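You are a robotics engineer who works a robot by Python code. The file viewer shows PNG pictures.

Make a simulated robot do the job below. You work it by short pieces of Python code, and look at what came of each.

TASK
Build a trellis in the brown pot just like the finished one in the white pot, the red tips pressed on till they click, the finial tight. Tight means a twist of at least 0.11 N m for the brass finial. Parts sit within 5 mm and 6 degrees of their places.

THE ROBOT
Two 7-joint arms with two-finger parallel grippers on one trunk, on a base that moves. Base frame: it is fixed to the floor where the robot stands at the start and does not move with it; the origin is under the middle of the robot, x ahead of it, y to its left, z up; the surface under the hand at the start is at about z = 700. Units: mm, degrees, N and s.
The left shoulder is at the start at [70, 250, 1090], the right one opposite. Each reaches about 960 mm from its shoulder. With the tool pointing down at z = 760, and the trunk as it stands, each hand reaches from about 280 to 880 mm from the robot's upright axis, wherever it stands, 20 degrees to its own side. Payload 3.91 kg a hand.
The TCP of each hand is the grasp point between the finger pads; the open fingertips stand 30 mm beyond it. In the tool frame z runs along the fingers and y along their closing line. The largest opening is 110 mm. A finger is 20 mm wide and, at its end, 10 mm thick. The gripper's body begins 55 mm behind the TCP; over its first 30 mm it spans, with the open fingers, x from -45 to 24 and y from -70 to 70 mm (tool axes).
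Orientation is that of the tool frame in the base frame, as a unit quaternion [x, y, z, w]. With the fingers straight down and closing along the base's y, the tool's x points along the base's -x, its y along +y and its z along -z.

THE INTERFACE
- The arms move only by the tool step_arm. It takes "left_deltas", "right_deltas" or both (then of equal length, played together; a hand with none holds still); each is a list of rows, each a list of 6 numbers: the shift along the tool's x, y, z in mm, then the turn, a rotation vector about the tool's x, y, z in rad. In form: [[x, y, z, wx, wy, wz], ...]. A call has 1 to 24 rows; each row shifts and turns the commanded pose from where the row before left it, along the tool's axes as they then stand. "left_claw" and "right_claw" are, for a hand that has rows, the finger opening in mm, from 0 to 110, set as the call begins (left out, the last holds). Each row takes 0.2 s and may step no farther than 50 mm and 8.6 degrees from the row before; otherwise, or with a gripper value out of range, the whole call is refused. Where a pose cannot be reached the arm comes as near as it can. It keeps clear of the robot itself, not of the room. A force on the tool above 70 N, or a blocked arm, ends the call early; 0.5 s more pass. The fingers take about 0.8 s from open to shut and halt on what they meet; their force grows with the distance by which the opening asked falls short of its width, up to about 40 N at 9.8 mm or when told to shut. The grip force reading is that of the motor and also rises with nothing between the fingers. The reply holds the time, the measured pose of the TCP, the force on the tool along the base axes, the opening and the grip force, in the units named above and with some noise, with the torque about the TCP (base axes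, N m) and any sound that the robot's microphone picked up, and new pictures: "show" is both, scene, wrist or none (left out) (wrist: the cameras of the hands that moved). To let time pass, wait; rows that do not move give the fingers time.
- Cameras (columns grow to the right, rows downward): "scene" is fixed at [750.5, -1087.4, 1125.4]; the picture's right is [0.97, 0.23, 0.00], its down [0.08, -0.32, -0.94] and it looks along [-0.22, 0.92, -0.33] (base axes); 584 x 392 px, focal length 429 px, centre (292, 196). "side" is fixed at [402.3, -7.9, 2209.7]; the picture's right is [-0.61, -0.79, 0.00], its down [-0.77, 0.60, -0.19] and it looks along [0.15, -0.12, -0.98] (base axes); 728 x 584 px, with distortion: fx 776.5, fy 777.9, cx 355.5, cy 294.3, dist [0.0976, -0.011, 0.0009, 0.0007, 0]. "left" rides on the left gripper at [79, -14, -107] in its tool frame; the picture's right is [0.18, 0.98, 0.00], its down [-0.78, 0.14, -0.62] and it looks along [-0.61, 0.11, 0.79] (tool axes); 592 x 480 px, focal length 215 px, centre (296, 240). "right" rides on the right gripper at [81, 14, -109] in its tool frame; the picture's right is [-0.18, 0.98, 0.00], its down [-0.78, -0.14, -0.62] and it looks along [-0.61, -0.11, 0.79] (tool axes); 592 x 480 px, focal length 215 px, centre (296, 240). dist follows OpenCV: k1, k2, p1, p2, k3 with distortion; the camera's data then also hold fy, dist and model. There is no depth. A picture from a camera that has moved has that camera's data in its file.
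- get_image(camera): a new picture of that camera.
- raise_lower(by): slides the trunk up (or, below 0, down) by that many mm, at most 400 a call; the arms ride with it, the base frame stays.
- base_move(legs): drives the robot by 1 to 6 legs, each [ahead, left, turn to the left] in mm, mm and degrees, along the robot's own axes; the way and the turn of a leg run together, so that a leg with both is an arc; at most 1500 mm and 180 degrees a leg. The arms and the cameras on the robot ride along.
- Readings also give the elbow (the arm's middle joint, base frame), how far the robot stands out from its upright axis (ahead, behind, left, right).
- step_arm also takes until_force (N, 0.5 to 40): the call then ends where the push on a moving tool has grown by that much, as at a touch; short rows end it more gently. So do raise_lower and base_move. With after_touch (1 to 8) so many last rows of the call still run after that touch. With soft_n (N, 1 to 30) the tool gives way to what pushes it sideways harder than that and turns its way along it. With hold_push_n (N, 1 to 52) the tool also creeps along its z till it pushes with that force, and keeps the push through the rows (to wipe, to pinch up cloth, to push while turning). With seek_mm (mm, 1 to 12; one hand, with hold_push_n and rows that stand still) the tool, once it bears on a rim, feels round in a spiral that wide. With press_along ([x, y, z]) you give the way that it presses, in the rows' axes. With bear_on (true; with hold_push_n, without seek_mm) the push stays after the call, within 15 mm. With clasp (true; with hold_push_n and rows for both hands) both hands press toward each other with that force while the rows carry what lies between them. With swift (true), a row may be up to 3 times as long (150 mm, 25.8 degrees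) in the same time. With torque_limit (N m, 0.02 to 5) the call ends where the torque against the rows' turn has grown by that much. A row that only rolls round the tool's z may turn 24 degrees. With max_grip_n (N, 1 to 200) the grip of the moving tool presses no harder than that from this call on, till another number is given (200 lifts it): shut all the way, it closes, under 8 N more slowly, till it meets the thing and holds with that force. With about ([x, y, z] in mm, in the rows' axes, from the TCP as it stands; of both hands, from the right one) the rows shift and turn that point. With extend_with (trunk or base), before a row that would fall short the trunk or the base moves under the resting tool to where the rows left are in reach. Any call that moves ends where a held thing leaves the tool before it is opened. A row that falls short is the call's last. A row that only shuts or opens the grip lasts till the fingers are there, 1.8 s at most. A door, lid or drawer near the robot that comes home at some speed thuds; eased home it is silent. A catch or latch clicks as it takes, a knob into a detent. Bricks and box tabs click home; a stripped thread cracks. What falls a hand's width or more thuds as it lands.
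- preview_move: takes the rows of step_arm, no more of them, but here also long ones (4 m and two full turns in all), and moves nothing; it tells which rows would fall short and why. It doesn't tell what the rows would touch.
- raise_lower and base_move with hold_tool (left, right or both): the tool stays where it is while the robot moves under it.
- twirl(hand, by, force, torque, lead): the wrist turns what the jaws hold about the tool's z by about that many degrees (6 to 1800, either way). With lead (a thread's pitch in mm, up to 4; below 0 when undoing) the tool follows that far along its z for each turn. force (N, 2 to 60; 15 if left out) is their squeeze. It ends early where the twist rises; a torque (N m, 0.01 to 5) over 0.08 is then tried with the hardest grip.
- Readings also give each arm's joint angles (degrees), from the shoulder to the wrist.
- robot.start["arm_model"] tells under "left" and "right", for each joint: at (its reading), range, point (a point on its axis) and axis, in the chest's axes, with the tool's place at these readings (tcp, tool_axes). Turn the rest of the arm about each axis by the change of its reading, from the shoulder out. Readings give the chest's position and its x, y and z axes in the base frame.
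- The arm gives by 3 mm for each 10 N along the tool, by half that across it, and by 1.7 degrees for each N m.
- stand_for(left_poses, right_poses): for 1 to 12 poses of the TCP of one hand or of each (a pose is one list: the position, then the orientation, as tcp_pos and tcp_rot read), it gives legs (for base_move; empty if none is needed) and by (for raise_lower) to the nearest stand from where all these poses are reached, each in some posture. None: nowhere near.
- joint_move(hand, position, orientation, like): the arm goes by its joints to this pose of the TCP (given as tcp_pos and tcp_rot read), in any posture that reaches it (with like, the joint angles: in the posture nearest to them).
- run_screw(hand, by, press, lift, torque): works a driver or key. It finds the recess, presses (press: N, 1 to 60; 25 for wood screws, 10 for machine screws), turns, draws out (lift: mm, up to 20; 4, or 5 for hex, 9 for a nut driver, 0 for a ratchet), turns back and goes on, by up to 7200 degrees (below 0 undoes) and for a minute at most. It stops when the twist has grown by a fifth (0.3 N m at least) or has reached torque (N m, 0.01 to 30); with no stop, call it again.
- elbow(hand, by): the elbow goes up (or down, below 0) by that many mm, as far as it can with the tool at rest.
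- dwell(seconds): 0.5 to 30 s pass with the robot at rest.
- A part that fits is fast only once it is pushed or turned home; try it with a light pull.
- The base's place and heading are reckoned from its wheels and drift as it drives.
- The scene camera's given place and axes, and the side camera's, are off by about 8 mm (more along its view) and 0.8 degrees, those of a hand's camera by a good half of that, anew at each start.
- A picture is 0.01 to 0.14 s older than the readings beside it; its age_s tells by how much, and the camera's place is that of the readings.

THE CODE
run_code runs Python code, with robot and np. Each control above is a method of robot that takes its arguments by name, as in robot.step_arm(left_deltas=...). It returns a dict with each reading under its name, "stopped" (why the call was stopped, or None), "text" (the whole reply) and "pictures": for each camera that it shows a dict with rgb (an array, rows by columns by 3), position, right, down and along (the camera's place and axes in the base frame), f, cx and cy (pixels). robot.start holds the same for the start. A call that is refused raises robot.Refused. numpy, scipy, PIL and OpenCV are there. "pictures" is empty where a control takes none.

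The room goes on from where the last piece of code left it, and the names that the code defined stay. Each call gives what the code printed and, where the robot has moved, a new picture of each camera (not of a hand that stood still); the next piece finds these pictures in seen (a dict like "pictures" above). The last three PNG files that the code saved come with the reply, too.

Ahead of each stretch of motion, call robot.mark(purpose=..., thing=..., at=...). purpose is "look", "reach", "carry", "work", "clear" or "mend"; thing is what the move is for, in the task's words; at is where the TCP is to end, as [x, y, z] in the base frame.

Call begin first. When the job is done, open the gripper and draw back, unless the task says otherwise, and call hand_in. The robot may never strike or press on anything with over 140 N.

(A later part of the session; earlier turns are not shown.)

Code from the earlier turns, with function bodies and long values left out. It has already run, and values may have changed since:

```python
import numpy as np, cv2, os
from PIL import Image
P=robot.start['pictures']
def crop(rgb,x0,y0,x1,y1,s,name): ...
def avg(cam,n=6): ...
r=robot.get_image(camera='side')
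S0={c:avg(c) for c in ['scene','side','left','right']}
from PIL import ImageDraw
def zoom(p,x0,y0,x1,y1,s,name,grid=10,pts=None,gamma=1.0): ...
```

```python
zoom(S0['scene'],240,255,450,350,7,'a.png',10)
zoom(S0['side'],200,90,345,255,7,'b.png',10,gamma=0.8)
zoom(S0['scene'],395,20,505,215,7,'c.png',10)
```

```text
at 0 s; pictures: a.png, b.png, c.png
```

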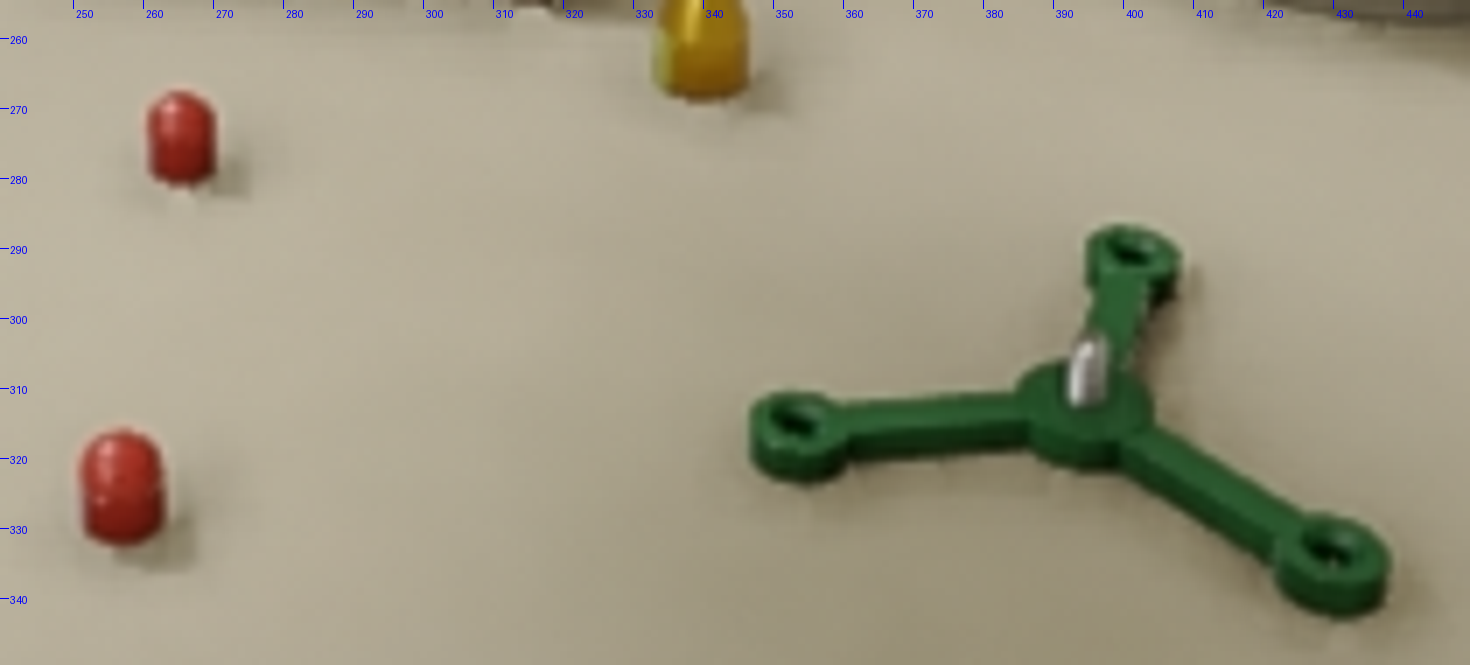

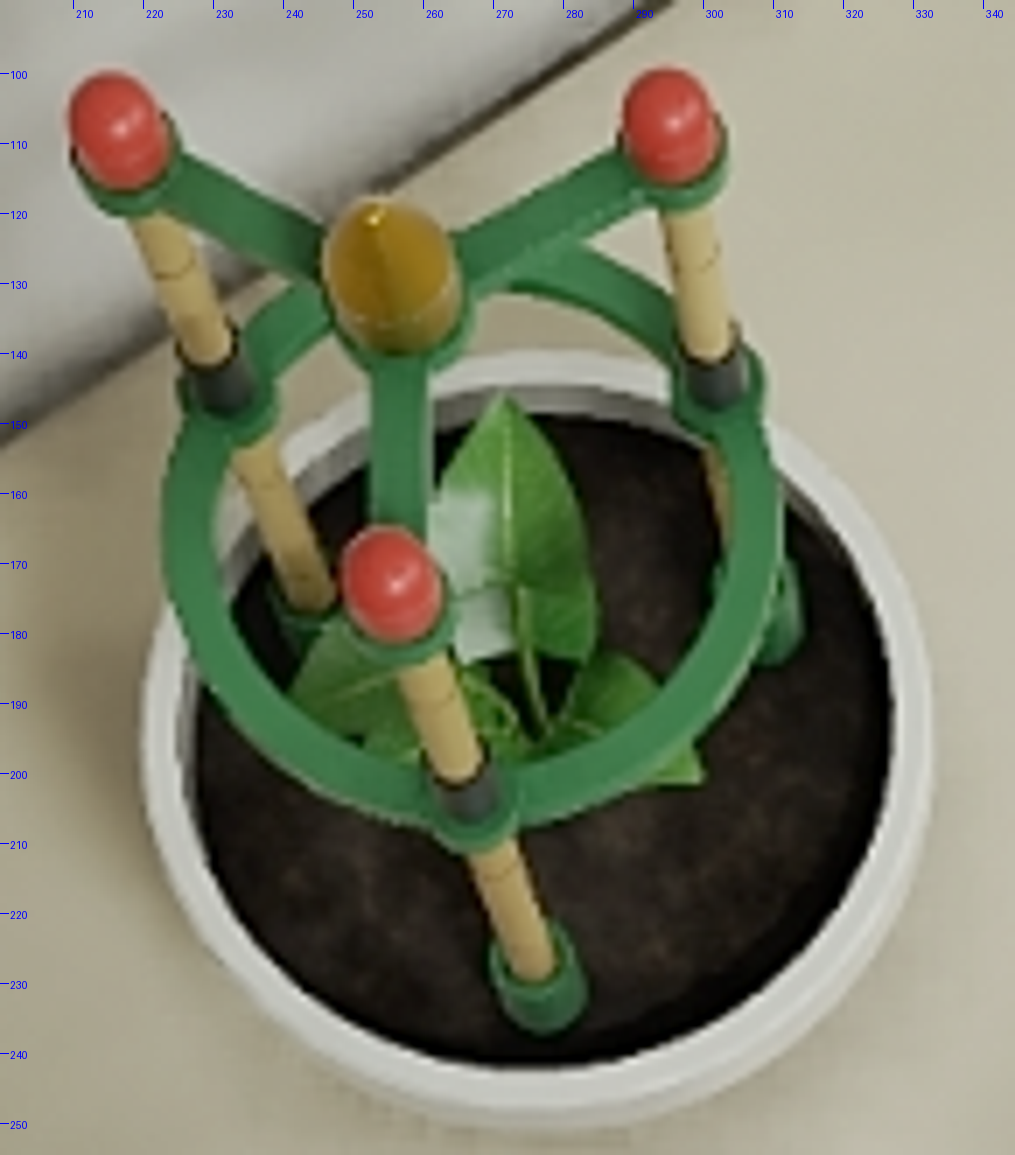

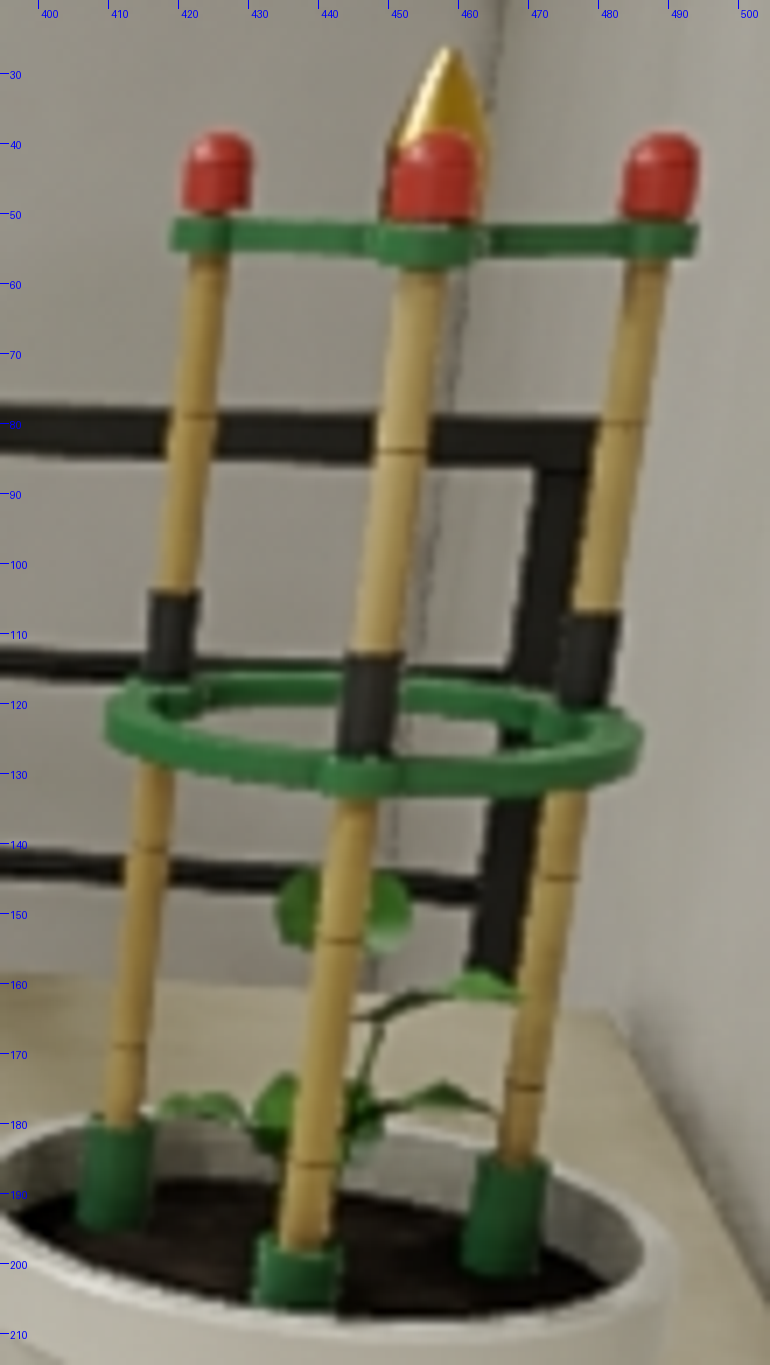

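```python
from scipy.spatial.transform import Rotation as Rot
from scipy.optimize import least_squares
np.set_printoptions(precision=2,suppress=True,linewidth=150)
def camRT(p,d=None):
    R=np.array([p['right'],p['down'],p['along']],float).T
    U,_,Vt=np.linalg.svd(R); R=U@Vt
    t=np.array(p['position'],float)
    if d is not None:
        t=t+R@d[:3]; R=R@Rot.from_rotvec(np.radians(d[3:6])).as_matrix()
    return R,t
def proj_(p,X,R,t):
    X=np.atleast_2d(X); c=(X-t)@R; x=c[:,0]/c[:,2]; y=c[:,1]/c[:,2]
    if 'dist' in p:
        k1,k2,p1,p2,k3=p['dist']; r2=x*x+y*y; g=1+k1*r2+k2*r2*r2+k3*r2**3
        x,y=x*g+2*p1*x*y+p2*(r2+2*x*x), y*g+p1*(r2+2*y*y)+2*p2*x*y
    return np.stack([p['f']*x+p['cx']-0.5,p.get('fy',p['f'])*y+p['cy']-0.5],1)
CAL={c:np.zeros(6) for c in ['scene','side','left','right']}
def proj(p,X):
    R,t=camRT(p,CAL[p['cam']]); return proj_(p,X,R,t)
def ray(p,uv):
    R,t=camRT(p,CAL[p['cam']])
    K=np.array([[p['f'],0,p['cx']-0.5],[0,p.get('fy',p['f']),p['cy']-0.5],[0,0,1]])
    xy=cv2.undistortPoints(np.array([[uv]],float),K,np.array(p.get('dist',np.zeros(5)),float))[0,0]
    d=R@np.array([xy[0],xy[1],1]); return t,d/np.linalg.norm(d)
def onz(p,uv,z):
    t,d=ray(p,uv); return t+d*(z-t[2])/d[2]
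def tri(lst):
    A=np.zeros((3,3));b=np.zeros(3)
    for p,uv in lst:
        t,d=ray(p,uv); M=np.eye(3)-np.outer(d,d); A+=M;b+=M@t
    return np.linalg.solve(A,b)
V={}
for c in S0: S0[c]['cam']=c; V[c+'0']=S0[c]
OBS=[]
def ob(view,z,sig=0.5,**kw):
    x0,y0,s=z
    for k,(X,Y) in kw.items():
        global OBS
        OBS=[o for o in OBS if not(o[0]==view and o[1]==k)]
        OBS.append((view,k,np.array([x0+X/s-0.5,y0+Y/s-0.5]),sig))
ob('side0',(350,240,9),L3=(283,361),L2=(438,572),L1=(596,785),S3=(521,247),S2=(671,451),S1=(822,653),B1=(500,190),B2=(942,787),B3=(517,1100),B4=(88,483))
ob('scene0',(240,120,8),L1=(240,214),L2=(415,223),L3=(598,236),S1=(173,459),S2=(356,475),S3=(545,491),K3=(930,362),B2=(48,882),B1=(632,942),B4=(711,794),F=(807,1012))
ob('right0',(210,110,4),L1=(938,298),S1=(690,263),S2=(679,382),S3=(669,481),T1=(340,292),T2=(105,381),PC=(259,545),PB=(405,607),PA=(269,663),PS=(310,622),K1=(1087,340),K2=(1398,303),K3=(1136,515),B1=(563,415),B3=(816,79),F=(511,496))
ob('left0',(0,100,4),S1=(400,237),S2=(441,354),S3=(478,453),L1=(483,325),L2=(522,443),L3=(553,545),T1=(336,190),T2=(57,197),T3=(1251,542),PC=(303,436),PB=(493,549),PA=(349,571),PS=(367,537),K2=(1125,481),B2=(496,82),R3=(1309,654),R2=(1160,660))
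ob('side0',(380,105,7),T1=(662,1100),T2=(999,711),PA=(325,112),PB=(115,440),PC=(521,452),PS=(323,313),F=(158,885))
ob('side0',(110,265,6),T3=(618,618),K3=(1015,290),K1=(1370,452),K2=(1046,682),R1=(132,160),R2=(491,213),R3=(249,495))
ob('right0',(210,110,4),sig=1,R1=(1192,625))
ob('scene0',(240,255,7),T1=(182,138),T2=(123,488),PB=(1130,250),PC=(797,421),PA=(1328,548),PS=(1091,340))
ob('side0',(200,90,7),M1=(387,575),M2=(666,112),M3=(112,117),MF=(374,210))
ob('scene0',(395,20,7),M1=(219,165),M2=(437,168),M3=(663,166),MF=(451,50))
PT={}
def BA(extra=None,verbose=True,viewsig=(0.4,0.08)):
    names=sorted({o[1] for o in OBS if sum(1 for q in OBS if q[1]==o[1])>=2})
    obs=[o for o in OBS if o[1] in names]
    X0=np.array([tri([(V[o[0]],o[2]) for o in obs if o[1]==n]) for n in names])
    cams=list(CAL); hv=sorted({o[0] for o in obs if V[o[0]]['cam'] in('left','right')})
    pri={'scene':[6,6,10,.6,.6,.6],'side':[6,6,10,.6,.6,.6],'left':[3,3,4,.35,.35,.35],'right':[3,3,4,.35,.35,.35]}
    byv={}
    for o in obs: byv.setdefault(o[0],[]).append(o)
    def unpack(x):
        C={c:x[6*i:6*i+6] for i,c in enumerate(cams)}; k=24
        D={v:x[k+6*i:k+6*i+6] for i,v in enumerate(hv)}; k+=6*len(hv)
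        return C,D,dict(zip(names,x[k:].reshape(-1,3)))
    def res(x,det=False):
        C,D,X=unpack(x); r=[];dd=[]
        for v,os_ in byv.items():
            p=V[v]; R,t=camRT(p,C[p['cam']]+D.get(v,0))
            e=proj_(p,np.array([X[o[1]] for o in os_]),R,t)-np.array([o[2] for o in os_])
            r.append((e/np.array([o[3] for o in os_])[:,None]).ravel()); dd+=[(v,o[1],ee) for o,ee in zip(os_,e)]
        if det: return dd
        for c in cams: r.append(C[c]/pri[c])
        for v in hv: r.append(D[v]/np.repeat(viewsig,3))
        if extra: r.append(np.array(extra(X,C),float))
        return np.concatenate(r)
    x0=np.concatenate([CAL[c] for c in cams]+[np.zeros(6*len(hv)),X0.ravel()])
    s=least_squares(res,x0,loss='soft_l1',f_scale=2.0)
    C,D,X=unpack(s.x); CAL.update(C); PT.update(X)
    cov=np.linalg.inv(s.jac.T@s.jac); sd=np.sqrt(np.diag(cov)); sC,_,sX=unpack(sd)
    if verbose:
        for c in cams: print(c,C[c],sC[c])
        for n in names: print(n,X[n],sX[n])
        dd=res(s.x,True); print('rms',np.sqrt(np.mean([d[2]**2 for d in dd])))
        for d in dd:
            if np.linalg.norm(d[2])>1.0: print('  big',d)
def ex0(X,C):
    r=[]
    for g in (['L1','L2','L3'],['S1','S2','S3'],['T1','T2','T3'],['PA','PB','PC','R1','R2','R3'],['K1','K2','K3'],['M1','M2','M3'],['B1','B2','B3','B4']):
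        g=[n for n in g if n in X]
        if g:
            m=np.mean([X[n][2] for n in g]); r+=[(X[n][2]-m)/0.5 for n in g]
    return r
BA(ex0)
for g in (['PA','PB','PC'],['R1','R2','R3'],['K1','K2','K3'],['M1','M2','M3']):
    print(g,[round(np.linalg.norm(PT[g[i]]-PT[g[i-1]]),1) for i in range(3)],np.mean([PT[n] for n in g],0))
```

```text
scene [ 2.9   2.85  6.91 -0.23  0.03  0.03] [4.25 4.46 6.12 0.22 0.24 0.2 ]
side [-3.13 -2.46  7.32 -0.16 -0.09 -0.28] [4.57 3.93 7.2  0.18 0.2  0.22]
left [  1.16   1.21 -15.47  -0.78  -0.11   0.19] [2.53 2.26 3.91 0.22 0.2  0.19]
right [-1.5  -1.33  4.5   0.04 -0.47 -0.22] [2.46 2.25 3.68 0.21 0.21 0.2 ]
B1 [ 624.49 -294.09  745.15] [3.68 2.79 4.43]
B2 [ 466.61 -288.35  744.74] [3.31 2.63 4.42]
B3 [ 470.76 -178.75  744.72] [3.41 2.64 4.45]
B4 [ 627.89 -186.26  744.62] [3.79 2.83 4.44]
F [ 673.59 -326.37  748.13] [3.8  2.89 4.42]
K1 [569.97 -93.59 834.6 ] [3.52 2.63 4.14]
K2 [573.89  22.85 834.79] [3.65 2.93 4.13]
K3 [672.98 -39.28 834.5 ] [3.91 2.89 4.14]
L1 [ 498.71 -205.88  909.41] [3.12 2.34 3.73]
L2 [ 547.96 -207.55  909.29] [3.26 2.44 3.75]
L3 [ 597.89 -209.48  909.26] [3.4  2.5  3.74]
M1 [ 806.77 -129.43 1119.41] [3.99 2.82 3.53]
M2 [ 853.27 -236.97 1119.26] [4.12 2.96 3.5 ]
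M3 [ 923.13 -143.28 1119.35] [4.53 3.07 3.54]
MF [ 860.79 -170.46 1148.56] [4.19 2.94 3.57]
PA [ 831.07 -514.67  712.55] [4.45 3.66 4.5 ]
PB [ 790.48 -404.96  712.68] [4.27 3.27 4.5 ]
PC [ 715.88 -495.48  712.59] [3.96 3.42 4.49]
PS [ 779.87 -471.68  728.35] [4.19 3.42 4.44]
R1 [904.92 158.32 712.6 ] [5.44 4.13 4.52]
R2 [820.13  77.1  712.52] [4.89 3.62 4.52]
R3 [792.2  190.69 712.55] [4.94 4.08 4.52]
S1 [ 496.59 -265.46  857.54] [3.15 2.43 3.89]
S2 [ 545.9  -267.08  857.6 ] [3.26 2.48 3.89]
S3 [ 595.57 -268.61  857.43] [3.4  2.54 3.89]
T1 [ 544.66 -407.28  714.09] [3.45 2.93 4.47]
T2 [ 574.58 -554.49  713.99] [3.54 3.48 4.46]
T3 [688.73 120.67 714.12] [4.46 3.63 4.5 ]
rms 0.2444414418152049
  big ('side0', 'B3', array([ 0.05, -1.32]))
['PA', 'PB', 'PC'] [np.float64(116.8), np.float64(117.0), np.float64(117.3)] [ 779.15 -471.7   712.61]
['R1', 'R2', 'R3'] [np.float64(117.3), np.float64(117.4), np.float64(117.0)] [839.08 142.04 712.56]
['K1', 'K2', 'K3'] [np.float64(116.5), np.float64(116.5), np.float64(117.0)] [605.61 -36.67 834.63]
['M1', 'M2', 'M3'] [np.float64(117.2), np.float64(117.2), np.float64(116.9)] [ 861.06 -169.9  1119.34]
at 0 s; pictures: none, as the robot has not moved
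```

```python
def pose(r,h): return np.array(r[h+'_tcp_pos'],float),Rot.from_quat(r[h+'_tcp_rot'])
st=robot.start
for h in ['left','right']:
    p0,R0=pose(st,h); w=st[h+'_grip_width']/2
    T=np.array([[10,w,30],[-10,w,30],[10,-w,30],[-10,-w,30],[10,w+10,30],[10,-w-10,30]])
    Xw=p0+R0.apply(T); p=V[h+'0']
    a=proj(p,Xw); b=proj_(p,Xw,*camRT(p))
    print(h,a,b, R0.inv().apply(p['position']-p0))
    im1=zoom(p,150,170,260,310,7,None,10,pts=b); im2=zoom(p,345,170,455,310,7,None,10,pts=b)
    im=Image.new('RGB',(im1.width*2,im1.height)); im.paste(im1,(0,0)); im.paste(im2,(im1.width,0)); im.save(h+'.png')
```

```text
left [[367.56 208.58]
 [358.68 228.54]
 [227.13 186.1 ]
 [227.69 209.06]
 [379.34 210.47]
 [213.36 183.9 ]] [[375.71 210.74]
 [365.43 232.51]
 [221.48 185.32]
 [222.33 210.71]
 [388.54 212.86]
 [206.23 182.81]] [  78.33  -16.53 -106.53]
right [[377.25 184.92]
 [375.83 210.5 ]
 [222.63 209.95]
 [232.39 231.82]
 [392.69 182.42]
 [209.77 212.03]] [[370.47 184.36]
 [369.54 209.17]
 [220.62 209.03]
 [230.27 230.44]
 [385.3  181.92]
 [208.05 211.1 ]] [  79.82   14.18 -110.77]
at 0 s; pictures: left.png, right.png
```

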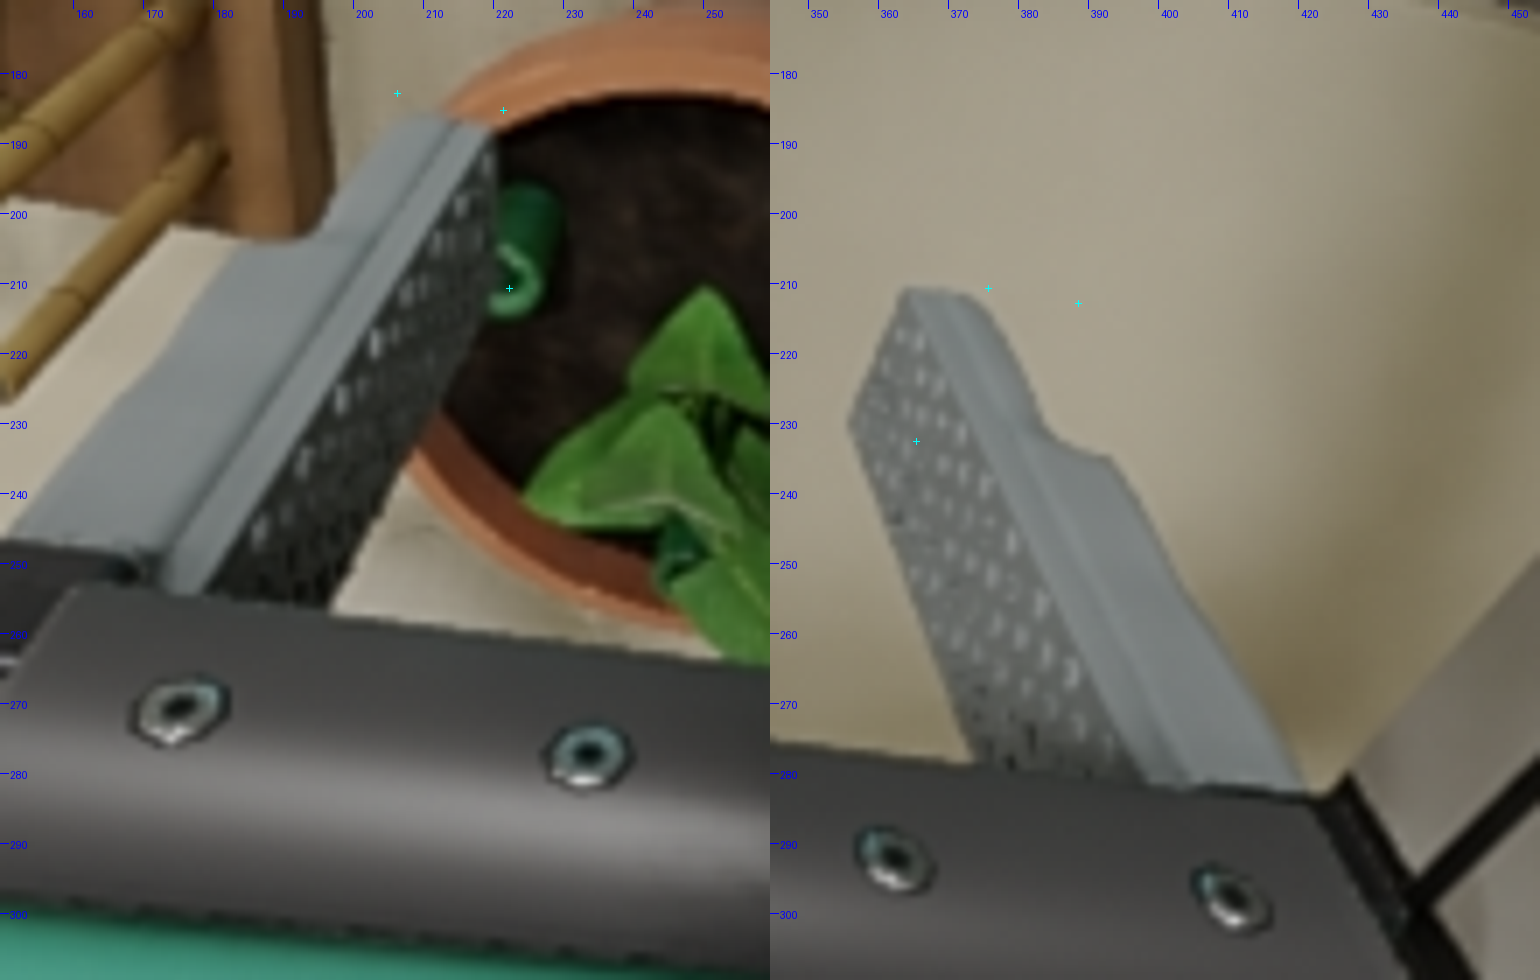

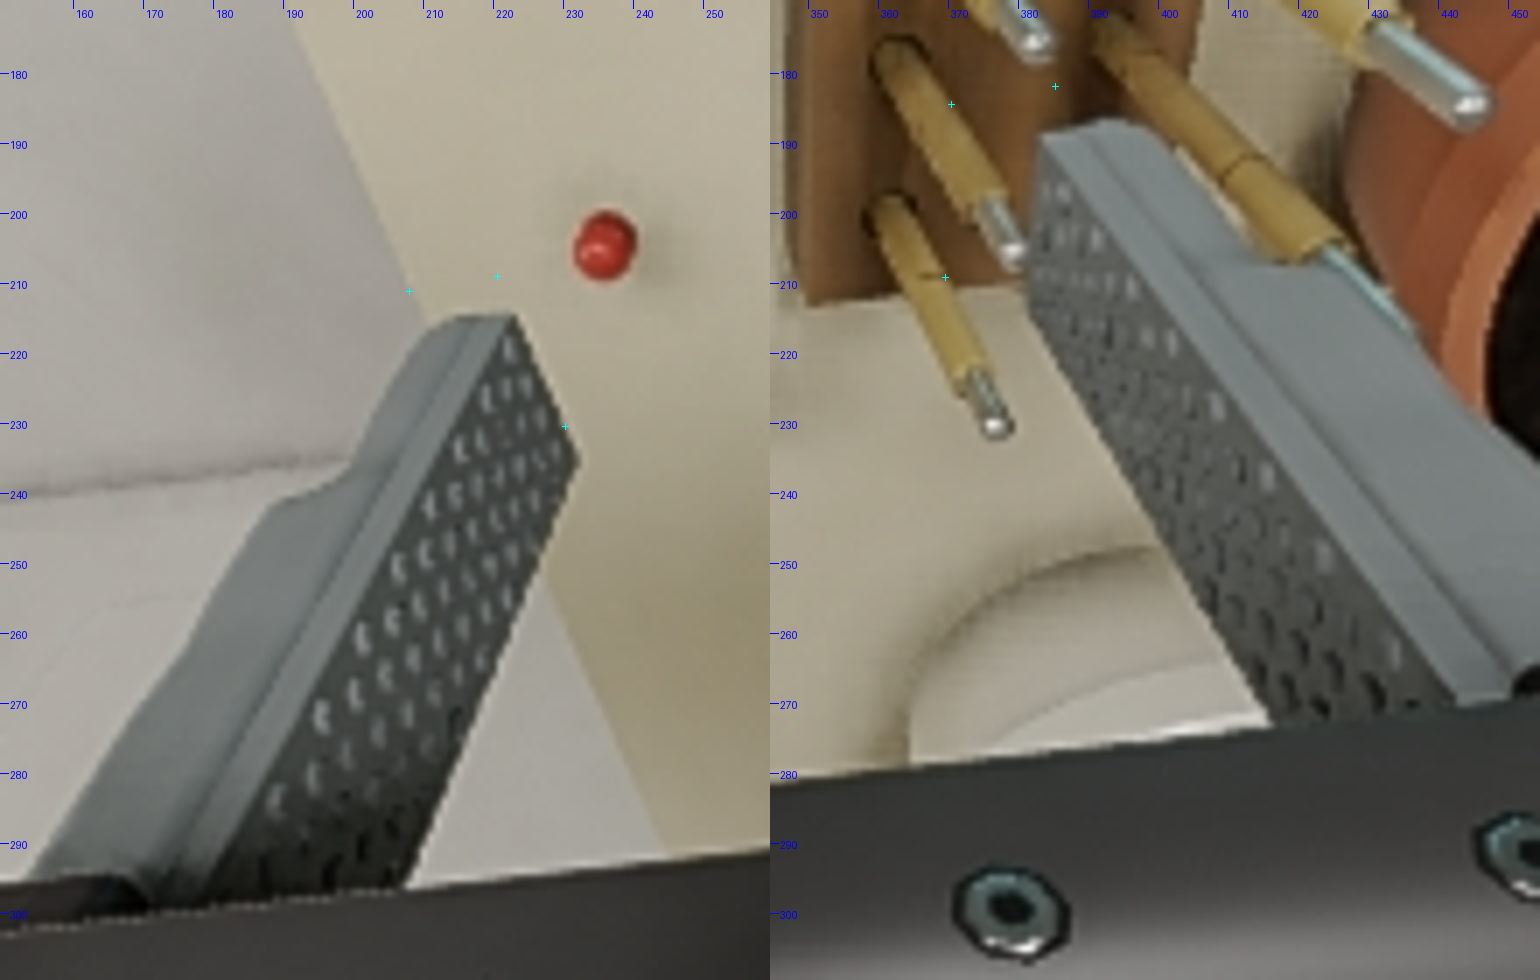

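```python
for i in range(3):
    for h in ['left','right']:
        p=robot.get_image(camera=h)['pictures'][h]; print(h,p['position'],np.round(p['along'],4).tolist())
print({k:st[k] for k in st if 'tcp' in k})
def darkc(p,u,v,r=3):
    g=p['rgb'].astype(float).mean(2)
    for _ in range(3):
        ys,xs=np.mgrid[int(round(v))-r:int(round(v))+r+1,int(round(u))-r:int(round(u))+r+1]
        a=g[ys,xs]; w=np.clip(a.min()+25-a,0,None)*((xs-u)**2+(ys-v)**2<=r*r)
        u,v=(w*xs).sum()/w.sum(),(w*ys).sum()/w.sum()
    return np.array([u,v])
SCR={'left':[darkc(V['left0'],*q) for q in [(175.2,270.5),(233.5,277),(362.4,292),(410.9,297.6)]],
     'right':[darkc(V['right0'],*q) for q in [(157,322),(217,316),(378.8,299.2),(454.5,291.5)]]}
print(SCR)
a=zoom(V['right0'],140,280,480,340,4,None,20,pts=SCR['right']); b=zoom(V['left0'],140,255,480,315,4,None,20,pts=SCR['left'])
im=Image.new('RGB',(a.width,a.height*2)); im.paste(a,(0,0)); im.paste(b,(0,a.height)); im.save('a.png')
```

```text
left [ 345.1   10.  1177.6] [0.606, 0.1111, -0.7877]
right [ 355.7 -365.1 1170.3] [0.6048, -0.1082, -0.789]
left [ 345.1   10.  1177.6] [0.606, 0.1111, -0.7877]
right [ 355.7 -365.1 1170.3] [0.6048, -0.1082, -0.789]
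left [ 345.1   10.  1177.6] [0.606, 0.1111, -0.7877]
right [ 355.7 -365.1 1170.3] [0.6048, -0.1082, -0.789]
{'left_tcp_pos': [423.4, 26.9, 1071.1], 'left_tcp_rot': [-0.001, 1.0, 0.001, 0.0], 'right_tcp_pos': [435.3, -379.5, 1059.4], 'right_tcp_rot': [0.0, 1.0, -0.001, -0.001]}
{'left': [array([175.28, 270.49]), array([233.74, 277.24]), array([362.55, 292.1 ]), array([410.82, 297.67])], 'right': [array([156.46, 321.56]), array([215.83, 315.62]), array([378.95, 299.4 ]), array([454.69, 291.74])]}
at 0 s; pictures: a.png
```

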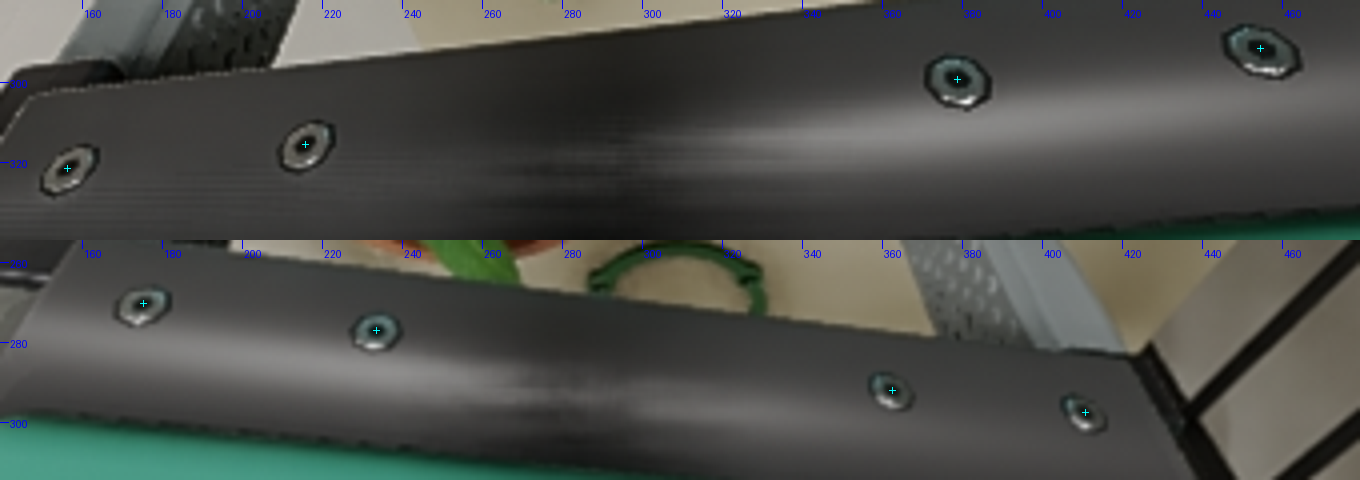

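```python
def toolcam(r,h,p):
    p0,R0=pose(r,h); q=dict(p); Ri=R0.inv()
    q['position']=Ri.apply(np.array(p['position'])-p0)
    for k in('right','down','along'): q[k]=Ri.apply(np.array(p[k]))
    return q
TC={h:toolcam(st,h,V[h+'0']) for h in('left','right')}
FO={'left':[(220.5,188.5),(219.5,213),(363.6,210.9),(355.5,230.2)],'right':[(222.9,214.6),(232.4,235.4),(383.1,189.4),(381.1,213.5)]}
G=dict(a=9.5,tz=30,sx=20,sz=-60,sy1=25,sy2=45,w=55)
Gp=dict(a=(9.5,1),tz=(30,1.5),sx=(20,20),sz=(-60,20),sy1=(25,20),sy2=(45,20),w=(55,0.5))
def toolres(C,g):
    r=[]
    for h in('left','right'):
        R,t=camRT(TC[h],C[h]); a,w,tz=g['a'],g['w'],g['tz']
        r+=list(((proj_(TC[h],np.array([[a,-w,tz],[-a,-w,tz],[a,w,tz],[-a,w,tz]]),R,t)-FO[h])/0.6).ravel())
        r+=list(((proj_(TC[h],np.array([[g['sx'],y,g['sz']] for y in(-g['sy2'],-g['sy1'],g['sy1'],g['sy2'])]),R,t)-SCR[h])/0.6).ravel())
    return r
def BA(extra=None,verbose=True,viewsig=(0.5,0.1),show=None):
    cnt={}
    for o in OBS: cnt[o[1]]=cnt.get(o[1],0)+1
    names=sorted(n for n in cnt if cnt[n]>=2)
    obs=[o for o in OBS if o[1] in names]
    X0=np.array([PT[n] if n in PT else tri([(V[o[0]],o[2]) for o in obs if o[1]==n]) for n in names])
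    cams=list(CAL); hv=sorted({o[0] for o in obs if V[o[0]]['cam'] in('left','right')}); gk=list(G)
    pri={'scene':[6,6,12,.6,.6,.6],'side':[6,6,12,.6,.6,.6],'left':[3,3,8,.4,.4,.4],'right':[3,3,8,.4,.4,.4]}
    byv={}
    for o in obs: byv.setdefault(o[0],[]).append(o)
    def unpack(x):
        C={c:x[6*i:6*i+6] for i,c in enumerate(cams)}; k=24
        D={v:x[k+6*i:k+6*i+6] for i,v in enumerate(hv)}; k+=6*len(hv)
        g=dict(zip(gk,x[k:k+len(gk)])); k+=len(gk)
        return C,D,g,dict(zip(names,x[k:].reshape(-1,3)))
    def res(x,det=False):
        C,D,g,X=unpack(x); r=[];dd=[]
        for v,os_ in byv.items():
            p=V[v]; R,t=camRT(p,C[p['cam']]+D.get(v,0))
            e=proj_(p,np.array([X[o[1]] for o in os_]),R,t)-np.array([o[2] for o in os_])
            r.append((e/np.array([o[3] for o in os_])[:,None]).ravel())
            if det: dd+=[(v,o[1],ee) for o,ee in zip(os_,e)]
        if det: return dd
        for c in cams: r.append(C[c]/pri[c])
        for v in hv: r.append(D[v]/np.repeat(viewsig,3))
        r.append(toolres(C,g)); r.append([(g[k]-Gp[k][0])/Gp[k][1] for k in gk])
        if extra: r.append(np.array(extra(X,C),float))
        return np.concatenate(r)
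    x0=np.concatenate([CAL[c] for c in cams]+[np.zeros(6*len(hv)),[G[k] for k in gk],X0.ravel()])
    s=least_squares(res,x0,loss='soft_l1',f_scale=2.0,max_nfev=30)
    C,D,g,X=unpack(s.x); CAL.update(C); PT.update(X); G.update(g)
    cov=np.linalg.inv(s.jac.T@s.jac); sd=np.sqrt(np.diag(cov)); sC,_,_,sX=unpack(sd)
    global VD; VD=D
    if verbose:
        for c in cams: print(c,C[c],sC[c])
        print({k:round(float(v),1) for k,v in g.items()},'toolres',np.abs(toolres(C,g)).max())
        for v in hv: print(' ',v,D[v])
        for n in names:
            if show is None or n in show: print(n,X[n],sX[n])
        dd=res(s.x,True); print('rms',np.sqrt(np.mean([d[2]**2 for d in dd])))
        for d in dd:
            if np.linalg.norm(d[2])>1.0: print('  big',d)
BA(ex0)
print(np.array(toolres(CAL,G)).reshape(-1,2).T*0.6)
for g in (['PA','PB','PC'],['R1','R2','R3'],['K1','K2','K3'],['M1','M2','M3']):
    print(g,[round(np.linalg.norm(PT[g[i]]-PT[g[i-1]]),1) for i in range(3)],np.mean([PT[n] for n in g],0))
```

```text
scene [ 3.97  9.25 -2.21 -0.35  0.11  0.06] [3.37 4.12 3.88 0.22 0.2  0.19]
side [-5.35 -2.98 -1.86 -0.18 -0.11 -0.24] [4.05 3.54 4.49 0.16 0.17 0.14]
left [  5.19  -0.22 -12.6   -0.7   -0.1    0.27] [0.4  1.03 1.88 0.2  0.13 0.11]
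right [-3.3  -4.28  8.    0.01 -0.47 -0.26] [0.38 1.01 1.75 0.2  0.14 0.1 ]
{'a': 9.5, 'tz': 29.1, 'sx': 24.4, 'sz': -63.9, 'sy1': 24.7, 'sy2': 45.0, 'w': 55.2} toolres 3.510876404827836
  left0 [-0.09 -0.07 -0.11 -0.05 -0.04 -0.01]
  right0 [ 0.12  0.02  0.02  0.02 -0.    0.03]
B1 [ 627.56 -294.59  735.4 ] [1.92 1.27 2.71]
B2 [ 467.57 -288.71  734.99] [1.59 1.16 2.69]
B3 [ 471.96 -177.8   734.95] [1.68 1.19 2.72]
B4 [ 631.09 -185.39  734.84] [1.98 1.4  2.72]
F [ 677.24 -327.28  738.55] [2.02 1.33 2.83]
K1 [572.43 -91.51 825.85] [1.69 1.11 2.57]
K2 [576.54  26.6  826.05] [1.73 1.2  2.56]
K3 [676.86 -36.48 825.74] [1.97 1.29 2.57]
L1 [ 500.28 -205.29  901.77] [1.27 0.8  2.22]
L2 [ 550.19 -206.93  901.7 ] [1.47 1.   2.27]
L3 [ 600.76 -208.9   901.68] [1.59 1.05 2.27]
M1 [ 812.26 -128.09 1114.47] [2.13 1.58 2.54]
M2 [ 859.23 -237.   1114.38] [2.26 1.73 2.54]
M3 [ 930.08 -142.17 1114.43] [2.49 1.76 2.58]
MF [ 866.91 -169.68 1144.  ] [2.3  1.72 2.64]
PA [ 836.56 -517.95  702.62] [2.58 1.85 2.94]
PB [ 795.55 -406.88  702.72] [2.4  1.57 2.92]
PC [ 719.86 -498.47  702.68] [2.23 1.68 2.91]
PS [ 784.71 -474.4   718.63] [2.37 1.68 2.92]
R1 [911.78 163.56 702.66] [3.22 2.18 2.96]
R2 [825.84  81.38 702.59] [2.82 1.76 2.96]
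R3 [797.64 196.44 702.62] [2.82 2.07 2.96]
S1 [ 498.05 -265.63  849.29] [1.35 0.88 2.34]
S2 [ 547.99 -267.26  849.35] [1.47 0.93 2.35]
S3 [ 598.3  -268.81  849.19] [1.6  0.99 2.36]
T1 [ 546.52 -409.15  704.27] [1.77 1.31 2.83]
T2 [ 576.62 -558.14  704.23] [1.93 1.73 2.85]
T3 [692.77 125.59 704.33] [2.47 1.75 2.89]
rms 0.2494489100154607
  big ('side0', 'B3', array([ 0.08, -1.39]))
[[-0.64  1.43  0.14 -0.13  0.11 -0.15 -0.02  0.01 -0.    0.03 -0.14  0.01  0.08 -0.06 -0.18  0.12]
 [ 0.17 -2.11  0.35  0.33  0.21  0.1  -0.06 -0.12 -0.12  0.19 -0.28  0.42  0.23  0.15 -0.19 -0.25]]
['PA', 'PB', 'PC'] [np.float64(118.3), np.float64(118.4), np.float64(118.8)] [ 783.99 -474.43  702.68]
['R1', 'R2', 'R3'] [np.float64(118.8), np.float64(118.9), np.float64(118.5)] [845.09 147.12 702.63]
['K1', 'K2', 'K3'] [np.float64(118.0), np.float64(118.2), np.float64(118.5)] [608.61 -33.8  825.88]
['M1', 'M2', 'M3'] [np.float64(118.7), np.float64(118.6), np.float64(118.4)] [ 867.19 -169.09 1114.43]
at 0 s; pictures: none, as the robot has not moved
```

```python
FO['left'][1]=(220.7,211.2)
def zat(p,xy,v):
    zs=np.linspace(650,1200,2201); uv=proj(p,np.c_[np.full_like(zs,xy[0]),np.full_like(zs,xy[1]),zs]); return float(np.interp(-v,-uv[:,1],zs))
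sc=V['scene0']
def mmpp(p,X):
    R,t=camRT(p,CAL[p['cam']]); return ((X-t)@R)[2]/p['f']
f=lambda Y:120+Y/8-0.5
for n,Ys in dict(L1=[202,333,472,690,778],L2=[211,345,489,705,795],L3=[224,358,505,729,820],S1=[446,540,696,858],S2=[462,553,718,880],S3=[477,570,737,900],F=[1008,1175],T1=[1183]).items():
    print(n,[round(zat(sc,PT[n],f(Y)),1) for Y in Ys],mmpp(sc,PT[n]))
f=lambda Y:20+Y/7-0.5
for n,Ys in dict(M1=[131,212,251,414,592,682,705,760,848,1044,1120,1218],M2=[130,220,265,450,652,755,798,940,1163,1243],M3=[132,220,256,422,612,708,790,877,1085,1160,1265],MF=[46]).items():
    print(n,[round(zat(sc,PT[n],f(Y)),1) for Y in Ys],mmpp(sc,PT[n]))
f=lambda Y:255+Y/7-0.5
for n,Ys in dict(T1=[91,172],T2=[429,526],PC=[421,455],PA=[548,582],PS=[328,398]).items():
    print(n,[round(zat(sc,PT[n],f(Y)),1) for Y in Ys],mmpp(sc,PT[n]))
print('side mm/px',[mmpp(V['side0'],PT[n]) for n in('K1','R1','PA','L1','F')])
print('pot rim',[onz(V['side0'],(110+X/6-.5,265+Y/6-.5),815) for X,Y in[(797,488),(1498,488),(1148,133),(1148,840)]])
lf=[tri([(V['side0'],(110+a/6-.5,265+b/6-.5)),(sc,(240+c/8-.5,120+d/8-.5))]) for a,b,c,d in[(914,461,846,118),(1254,617,550,82),(1217,298,830,218)]]
print(lf)
```

```text
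L1 [905.0, 868.0, 827.6, 761.9, 734.5] 2.1920044116273356
L2 [905.5, 868.1, 826.7, 762.3, 734.6] 2.163756819040196
L3 [905.1, 868.1, 826.3, 760.3, 732.5] 2.134445062098848
S1 [853.1, 827.0, 782.7, 735.0] 2.105399608054986
S2 [852.7, 827.8, 781.4, 734.2] 2.0770641882530048
S3 [852.7, 827.5, 781.1, 734.1] 2.0489000067549257
F [739.2, 692.7] 1.971790781843575
T1 [718.6] 1.8886430541977686
M1 [1123.9, 1101.7, 1090.9, 1044.6, 992.2, 964.9, 957.8, 940.7, 913.0, 849.2, 823.7, 790.0] 2.0345622035749704
M2 [1123.3, 1101.7, 1090.8, 1044.6, 992.1, 964.4, 952.6, 912.9, 847.9, 823.7] 1.7783647063137598
M3 [1123.3, 1100.2, 1090.6, 1045.5, 991.8, 963.8, 939.4, 913.0, 847.7, 823.4, 788.6] 1.945953995081473
MF [1145.1] 1.8951979577872757
T1 [718.3, 693.5] 1.8886430541977686
T2 [719.3, 693.7] 1.55509214057771
PC [703.1, 693.8] 1.6127736886665982
PA [702.7, 693.9] 1.51317376539664
PS [722.2, 703.2] 1.6194468781496014
side mm/px [np.float64(1.7976670480427086), np.float64(1.9816258799301993), np.float64(2.0677751349049123), np.float64(1.7044773056335427), np.float64(1.96325071649521)]
pot rim [array([670.51,  50.88, 815.  ]), array([ 541.69, -116.13,  815.  ]), array([693.26, -97.85, 815.  ]), array([522.23,  29.97, 815.  ])]
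[array([642.09,  16.99, 890.31]), array([549.39, -31.89, 906.98]), array([638.78, -79.08, 877.62])]
at 0 s; pictures: none, as the robot has not moved
```

```python
RD=Rot.from_quat([0,1,0,0])
def ori(yaw): return Rot.from_euler('z',yaw,degrees=True)*RD
def P7(x,y,z,yaw=0): return [float(x),float(y),float(z)]+[float(a) for a in ori(yaw).as_quat()]
tests={
 'long':dict(right_poses=[P7(500,-205,862),P7(600,-209,862),P7(500,-100,1030),P7(576,27,1030),P7(677,-36,1030),P7(572,-91,1030)]),
 'ring':dict(left_poses=[P7(779,131,724,-76),P7(540,-31,1060,-92)]),
 'short':dict(right_poses=[P7(498,-265,815),P7(500,-100,1130),P7(576,27,1130),P7(677,-36,1130),P7(572,-91,1130)]),
 'spider':dict(right_poses=[P7(756,-485,724,20),P7(592,-59,1180,58)]),
 'tips':dict(right_poses=[P7(546,-409,726),P7(576,-558,726),P7(572,-91,1170),P7(677,-36,1170),P7(677,-327,726),P7(608,-34,1180)]),
 'tipL':dict(left_poses=[P7(693,126,726),P7(576,27,1170)])}
for k,v in tests.items():
    r=robot.stand_for(**v); print(k,r['text'])
AM=robot.start['arm_model']
def fk(h,q):
    m=AM[h]; R=Rot.identity(); t=np.zeros(3); pts=[]
    for a,a0,p,ax in zip(q,m['at'],m['point'],m['axis']):
        p=np.array(p); pts.append(R.apply(p)+t)
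        r=Rot.from_rotvec(np.radians(a-a0)*np.array(ax)/np.linalg.norm(ax))
        t=t+R.apply(p-r.apply(p)); R=R*r
    return R.apply(m['tcp'])+t,R*Rot.from_matrix(np.array(m['tool_axes']).T),pts
def ik(h,pos,R,cz,q0):
    m=AM[h]; lo,hi=np.array(m['range']).T; tp=np.array(pos)-[4,-1.4,cz]
    def f(q):
        p,r,_=fk(h,q); return np.r_[p-tp,300*(r*R.inv()).as_rotvec(),0.02*(q-q0)]
    s=least_squares(f,np.clip(q0,lo+.5,hi-.5),bounds=(lo,hi)); return s.x,np.linalg.norm(s.fun[:6]),fk(h,s.x)[2][3]+[4,-1.4,cz]
for dz in (0,80,160):
    print('trunk',dz)
    for k,v in tests.items():
        for hh,ps in v.items():
            h=hh[:-6]; out=[]
            for p in ps:
                q,e,el=ik(h,p[:3],Rot.from_quat(p[3:]),1089+dz,np.array(AM[h]['at'])); out.append((round(float(e)),round(q[3]),round(q[5]),round(q[6]),round(el[2]-1089-dz)))
            print('  ',k,out)
```

```text
long legs: [[0.0, 0.0, 15.0]]
by: 0.0
ring legs: [[150.0, 0.0, 0.0]]
by: 0.0
short legs: [[75.0, 75.0, 0.0]]
by: 0.0
spider legs: [[150.0, 0.0, 0.0]]
by: -100.0
tips legs: [[75.0, 75.0, 0.0]]
by: 0.0
tipL legs: [[75.0, 0.0, 0.0]]
by: 0.0
trunk 0
   long [(0, 118, 99, -113, -91), (0, 99, 98, -125, -83), (0, 110, 110, -99, 2), (0, 86, 108, -105, 17), (0, 69, 107, -124, 24), (0, 97, 110, -110, 4)]
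   ring [(0, 39, -79, -46, -102), (0, 91, -113, -11, 18)]
   short [(0, 117, 93, -121, -97), (0, 103, 115, -100, 70), (0, 79, 113, -107, 81), (0, 61, 113, -126, 85), (0, 90, 115, -111, 72)]
   spider [(75, 61, 64, -172, -32), (1, 79, 115, -172, 120)]
   tips [(0, 99, 79, -145, -96), (0, 80, 76, -168, -81), (0, 86, 115, -112, 110), (0, 56, 115, -128, 114), (0, 75, 83, -148, -120), (0, 73, 115, -116, 121)]
   tipL [(0, 69, -82, 47, -119), (0, 80, -115, 70, 111)]
trunk 80
   long [(0, 115, 92, -115, -126), (0, 96, 91, -127, -117), (0, 113, 106, -100, -51), (0, 89, 104, -105, -34), (0, 72, 102, -123, -22), (0, 99, 105, -110, -44)]
   ring [(0, 23, -72, -54, -139), (0, 94, -106, -11, -18)]
   short [(0, 113, 85, -123, -127), (0, 109, 111, -99, 15), (0, 85, 109, -105, 30), (0, 68, 108, -124, 36), (0, 96, 111, -110, 16)]
   spider [(81, 56, 56, -172, -67), (0, 86, 114, -169, 47)]
   tips [(0, 92, 71, -146, -126), (0, 73, 68, -170, -113), (0, 93, 114, -110, 40), (0, 65, 111, -125, 60), (0, 68, 75, -151, -152), (0, 81, 113, -113, 56)]
   tipL [(0, 61, -75, 44, -153), (0, 87, -115, 73, 35)]
trunk 160
   long [(0, 110, 85, -117, -159), (0, 91, 84, -128, -150), (0, 114, 101, -102, -99), (0, 89, 99, -106, -82), (0, 73, 96, -124, -65), (0, 100, 100, -111, -88)]
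   ring [(19, 6, -64, -63, -170), (0, 96, -98, -11, -49)]
   short [(0, 107, 78, -124, -158), (0, 113, 107, -100, -38), (0, 88, 105, -105, -22), (0, 72, 103, -123, -11), (0, 99, 106, -110, -32)]
   spider [(92, 49, 48, -172, -107), (0, 91, 109, -169, 3)]
   tips [(0, 83, 64, -148, -162), (3, 63, 54, -172, -115), (0, 98, 109, -110, -8), (0, 70, 106, -123, 12), (0, 57, 68, -155, -186), (0, 86, 108, -112, 7)]
   tipL [(0, 49, -68, 39, -187), (0, 92, -109, 73, -9)]
at 0 s; pictures: scene, side
```

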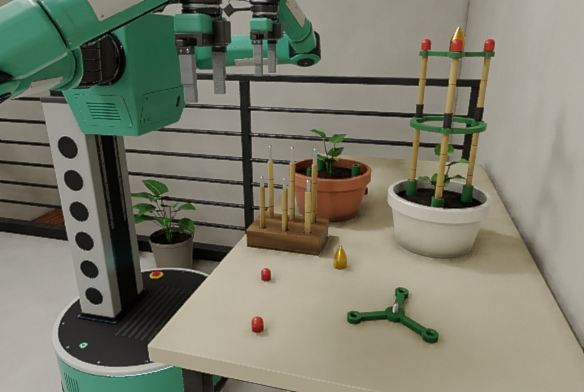

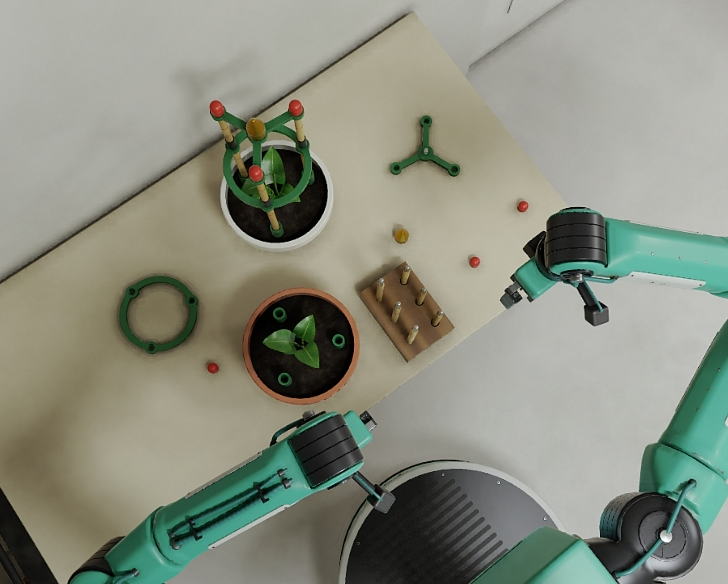

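```python
from scipy.spatial.transform import Slerp
LAST=dict(st); CMD={h:pose(st,h) for h in('left','right')}
def yaw_of(R): return (R*RD.inv()).as_euler('zyx',degrees=True)
def smooth_path(pts,rad):
    pts=[np.array(p,float) for p in pts]; out=[pts[0]]
    for i in range(1,len(pts)-1):
        a,b,c=pts[i-1],pts[i],pts[i+1]; la,lc=np.linalg.norm(b-a),np.linalg.norm(c-b)
        rr=rad[i-1] if hasattr(rad,'__len__') else rad
        r1=min(rr,la*(1 if i==1 else .5)); r2=min(rr,lc*(1 if i==len(pts)-2 else .5))
        p,q=b+(a-b)/la*r1,b+(c-b)/lc*r2
        for t in np.linspace(0,1,12): out.append((1-t)**2*p+2*t*(1-t)*b+t*t*q)
    out.append(pts[-1]); return np.array(out)
def plan(h,wps,R1=None,v=40,rad=40,n=None,rs=(0,1),dyaw=None,start=None):
    p0,R0=start or CMD[h]; R1=R0 if R1 is None else R1
    path=smooth_path([p0]+list(wps),rad); s=np.r_[0,np.cumsum(np.linalg.norm(np.diff(path,axis=0),axis=1))]
    rv=(R1*R0.inv()).as_rotvec(); ang=np.degrees(np.linalg.norm(rv))
    def prof(n):
        w=np.ones(n)
        if n>=5: w[:2]=[.35,.75]; w[-2:]=[.65,.25]
        elif n>=3: w[0]=.6; w[-1]=.45
        return np.cumsum(w)/w.sum()
    def rf(u): return np.clip((u-rs[0])/(rs[1]-rs[0]),0,1)
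    if n is None:
        n=1
        while n<24 and (np.diff(np.r_[0,prof(n)]).max()*s[-1]>v or np.diff(np.r_[0,rf(prof(n))]).max()*ang>8.3): n+=1
    u=prof(n); poses=[(np.array([np.interp(x*s[-1],s,path[:,k]) for k in range(3)]),Rot.from_rotvec(rv*rf(x))*R0) for x in u]
    return poses
def rows_of(h,poses):
    p,R=CMD[h]; rows=[]
    for q,S in poses:
        rows.append([float(a) for a in np.r_[R.inv().apply(q-p),(R.inv()*S).as_rotvec()]]); p,R=q,S
    return rows
def rep(r,hs):
    print('t',r.get('t'),'stopped:',r['stopped'])
    for h in hs:
        p,R=pose(r,h); print(' ',h,p,'cmd',CMD[h][0],'ypr',yaw_of(R),'F',r[h+'_contact_force'],'T',r[h+'_wrist_torque'],'w',r[h+'_grip_width'],'g',r[h+'_grasp_force'],'q',r[h+'_joint angles'])
    known=('t:','left_','right_','trunk travel','robot x','stands out','chest')
    for l in r['text'].split('\n'):
        if not l.startswith(known): print('  >>',l)
def go(left=None,right=None,quiet=False,**kw):
    a={};hs=[]
    n=max(len(x) for x in(left,right) if x)
    for h,ps in(('left',left),('right',right)):
        if ps:
            ps=list(ps)+[ps[-1]]*(n-len(ps)); a[h+'_deltas']=rows_of(h,ps); hs.append((h,ps[-1]))
    r=robot.step_arm(**a,**kw); LAST.update(r)
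    for h,e in hs: CMD[h]=e if not(r['stopped'] or 'hold_push_n' in kw or 'soft_n' in kw) else pose(r,h)
    if not quiet: rep(r,[h for h,_ in hs])
    return r
def prev(left=None,right=None):
    a={};n=max(len(x) for x in(left,right) if x)
    for h,ps in(('left',left),('right',right)):
        if ps: a[h+'_deltas']=rows_of(h,list(ps)+[ps[-1]]*(n-len(ps)))
    t=robot.preview_move(**a)['text']; print('preview:',t); return t
def hold(h,n): return [CMD[h]]*n
def snap(name,cam,n=3):
    p=avg(cam,n); p['cam']=cam; V[name]=p
    if cam in('left','right'): p['tcp']=pose(LAST,cam)
    return p
pl=plan('left',[(560,210,1020),(720,250,900)],ori(-76),rad=120)
pr=plan('right',[(495,-225,1000),(500.3,-205.3,950)],ori(0),rad=60,n=len(pl))
print(len(pl)); t=prev(pl,pr)
```

```text
13
preview: every row is in reach
at 0 s; pictures: scene, side
```

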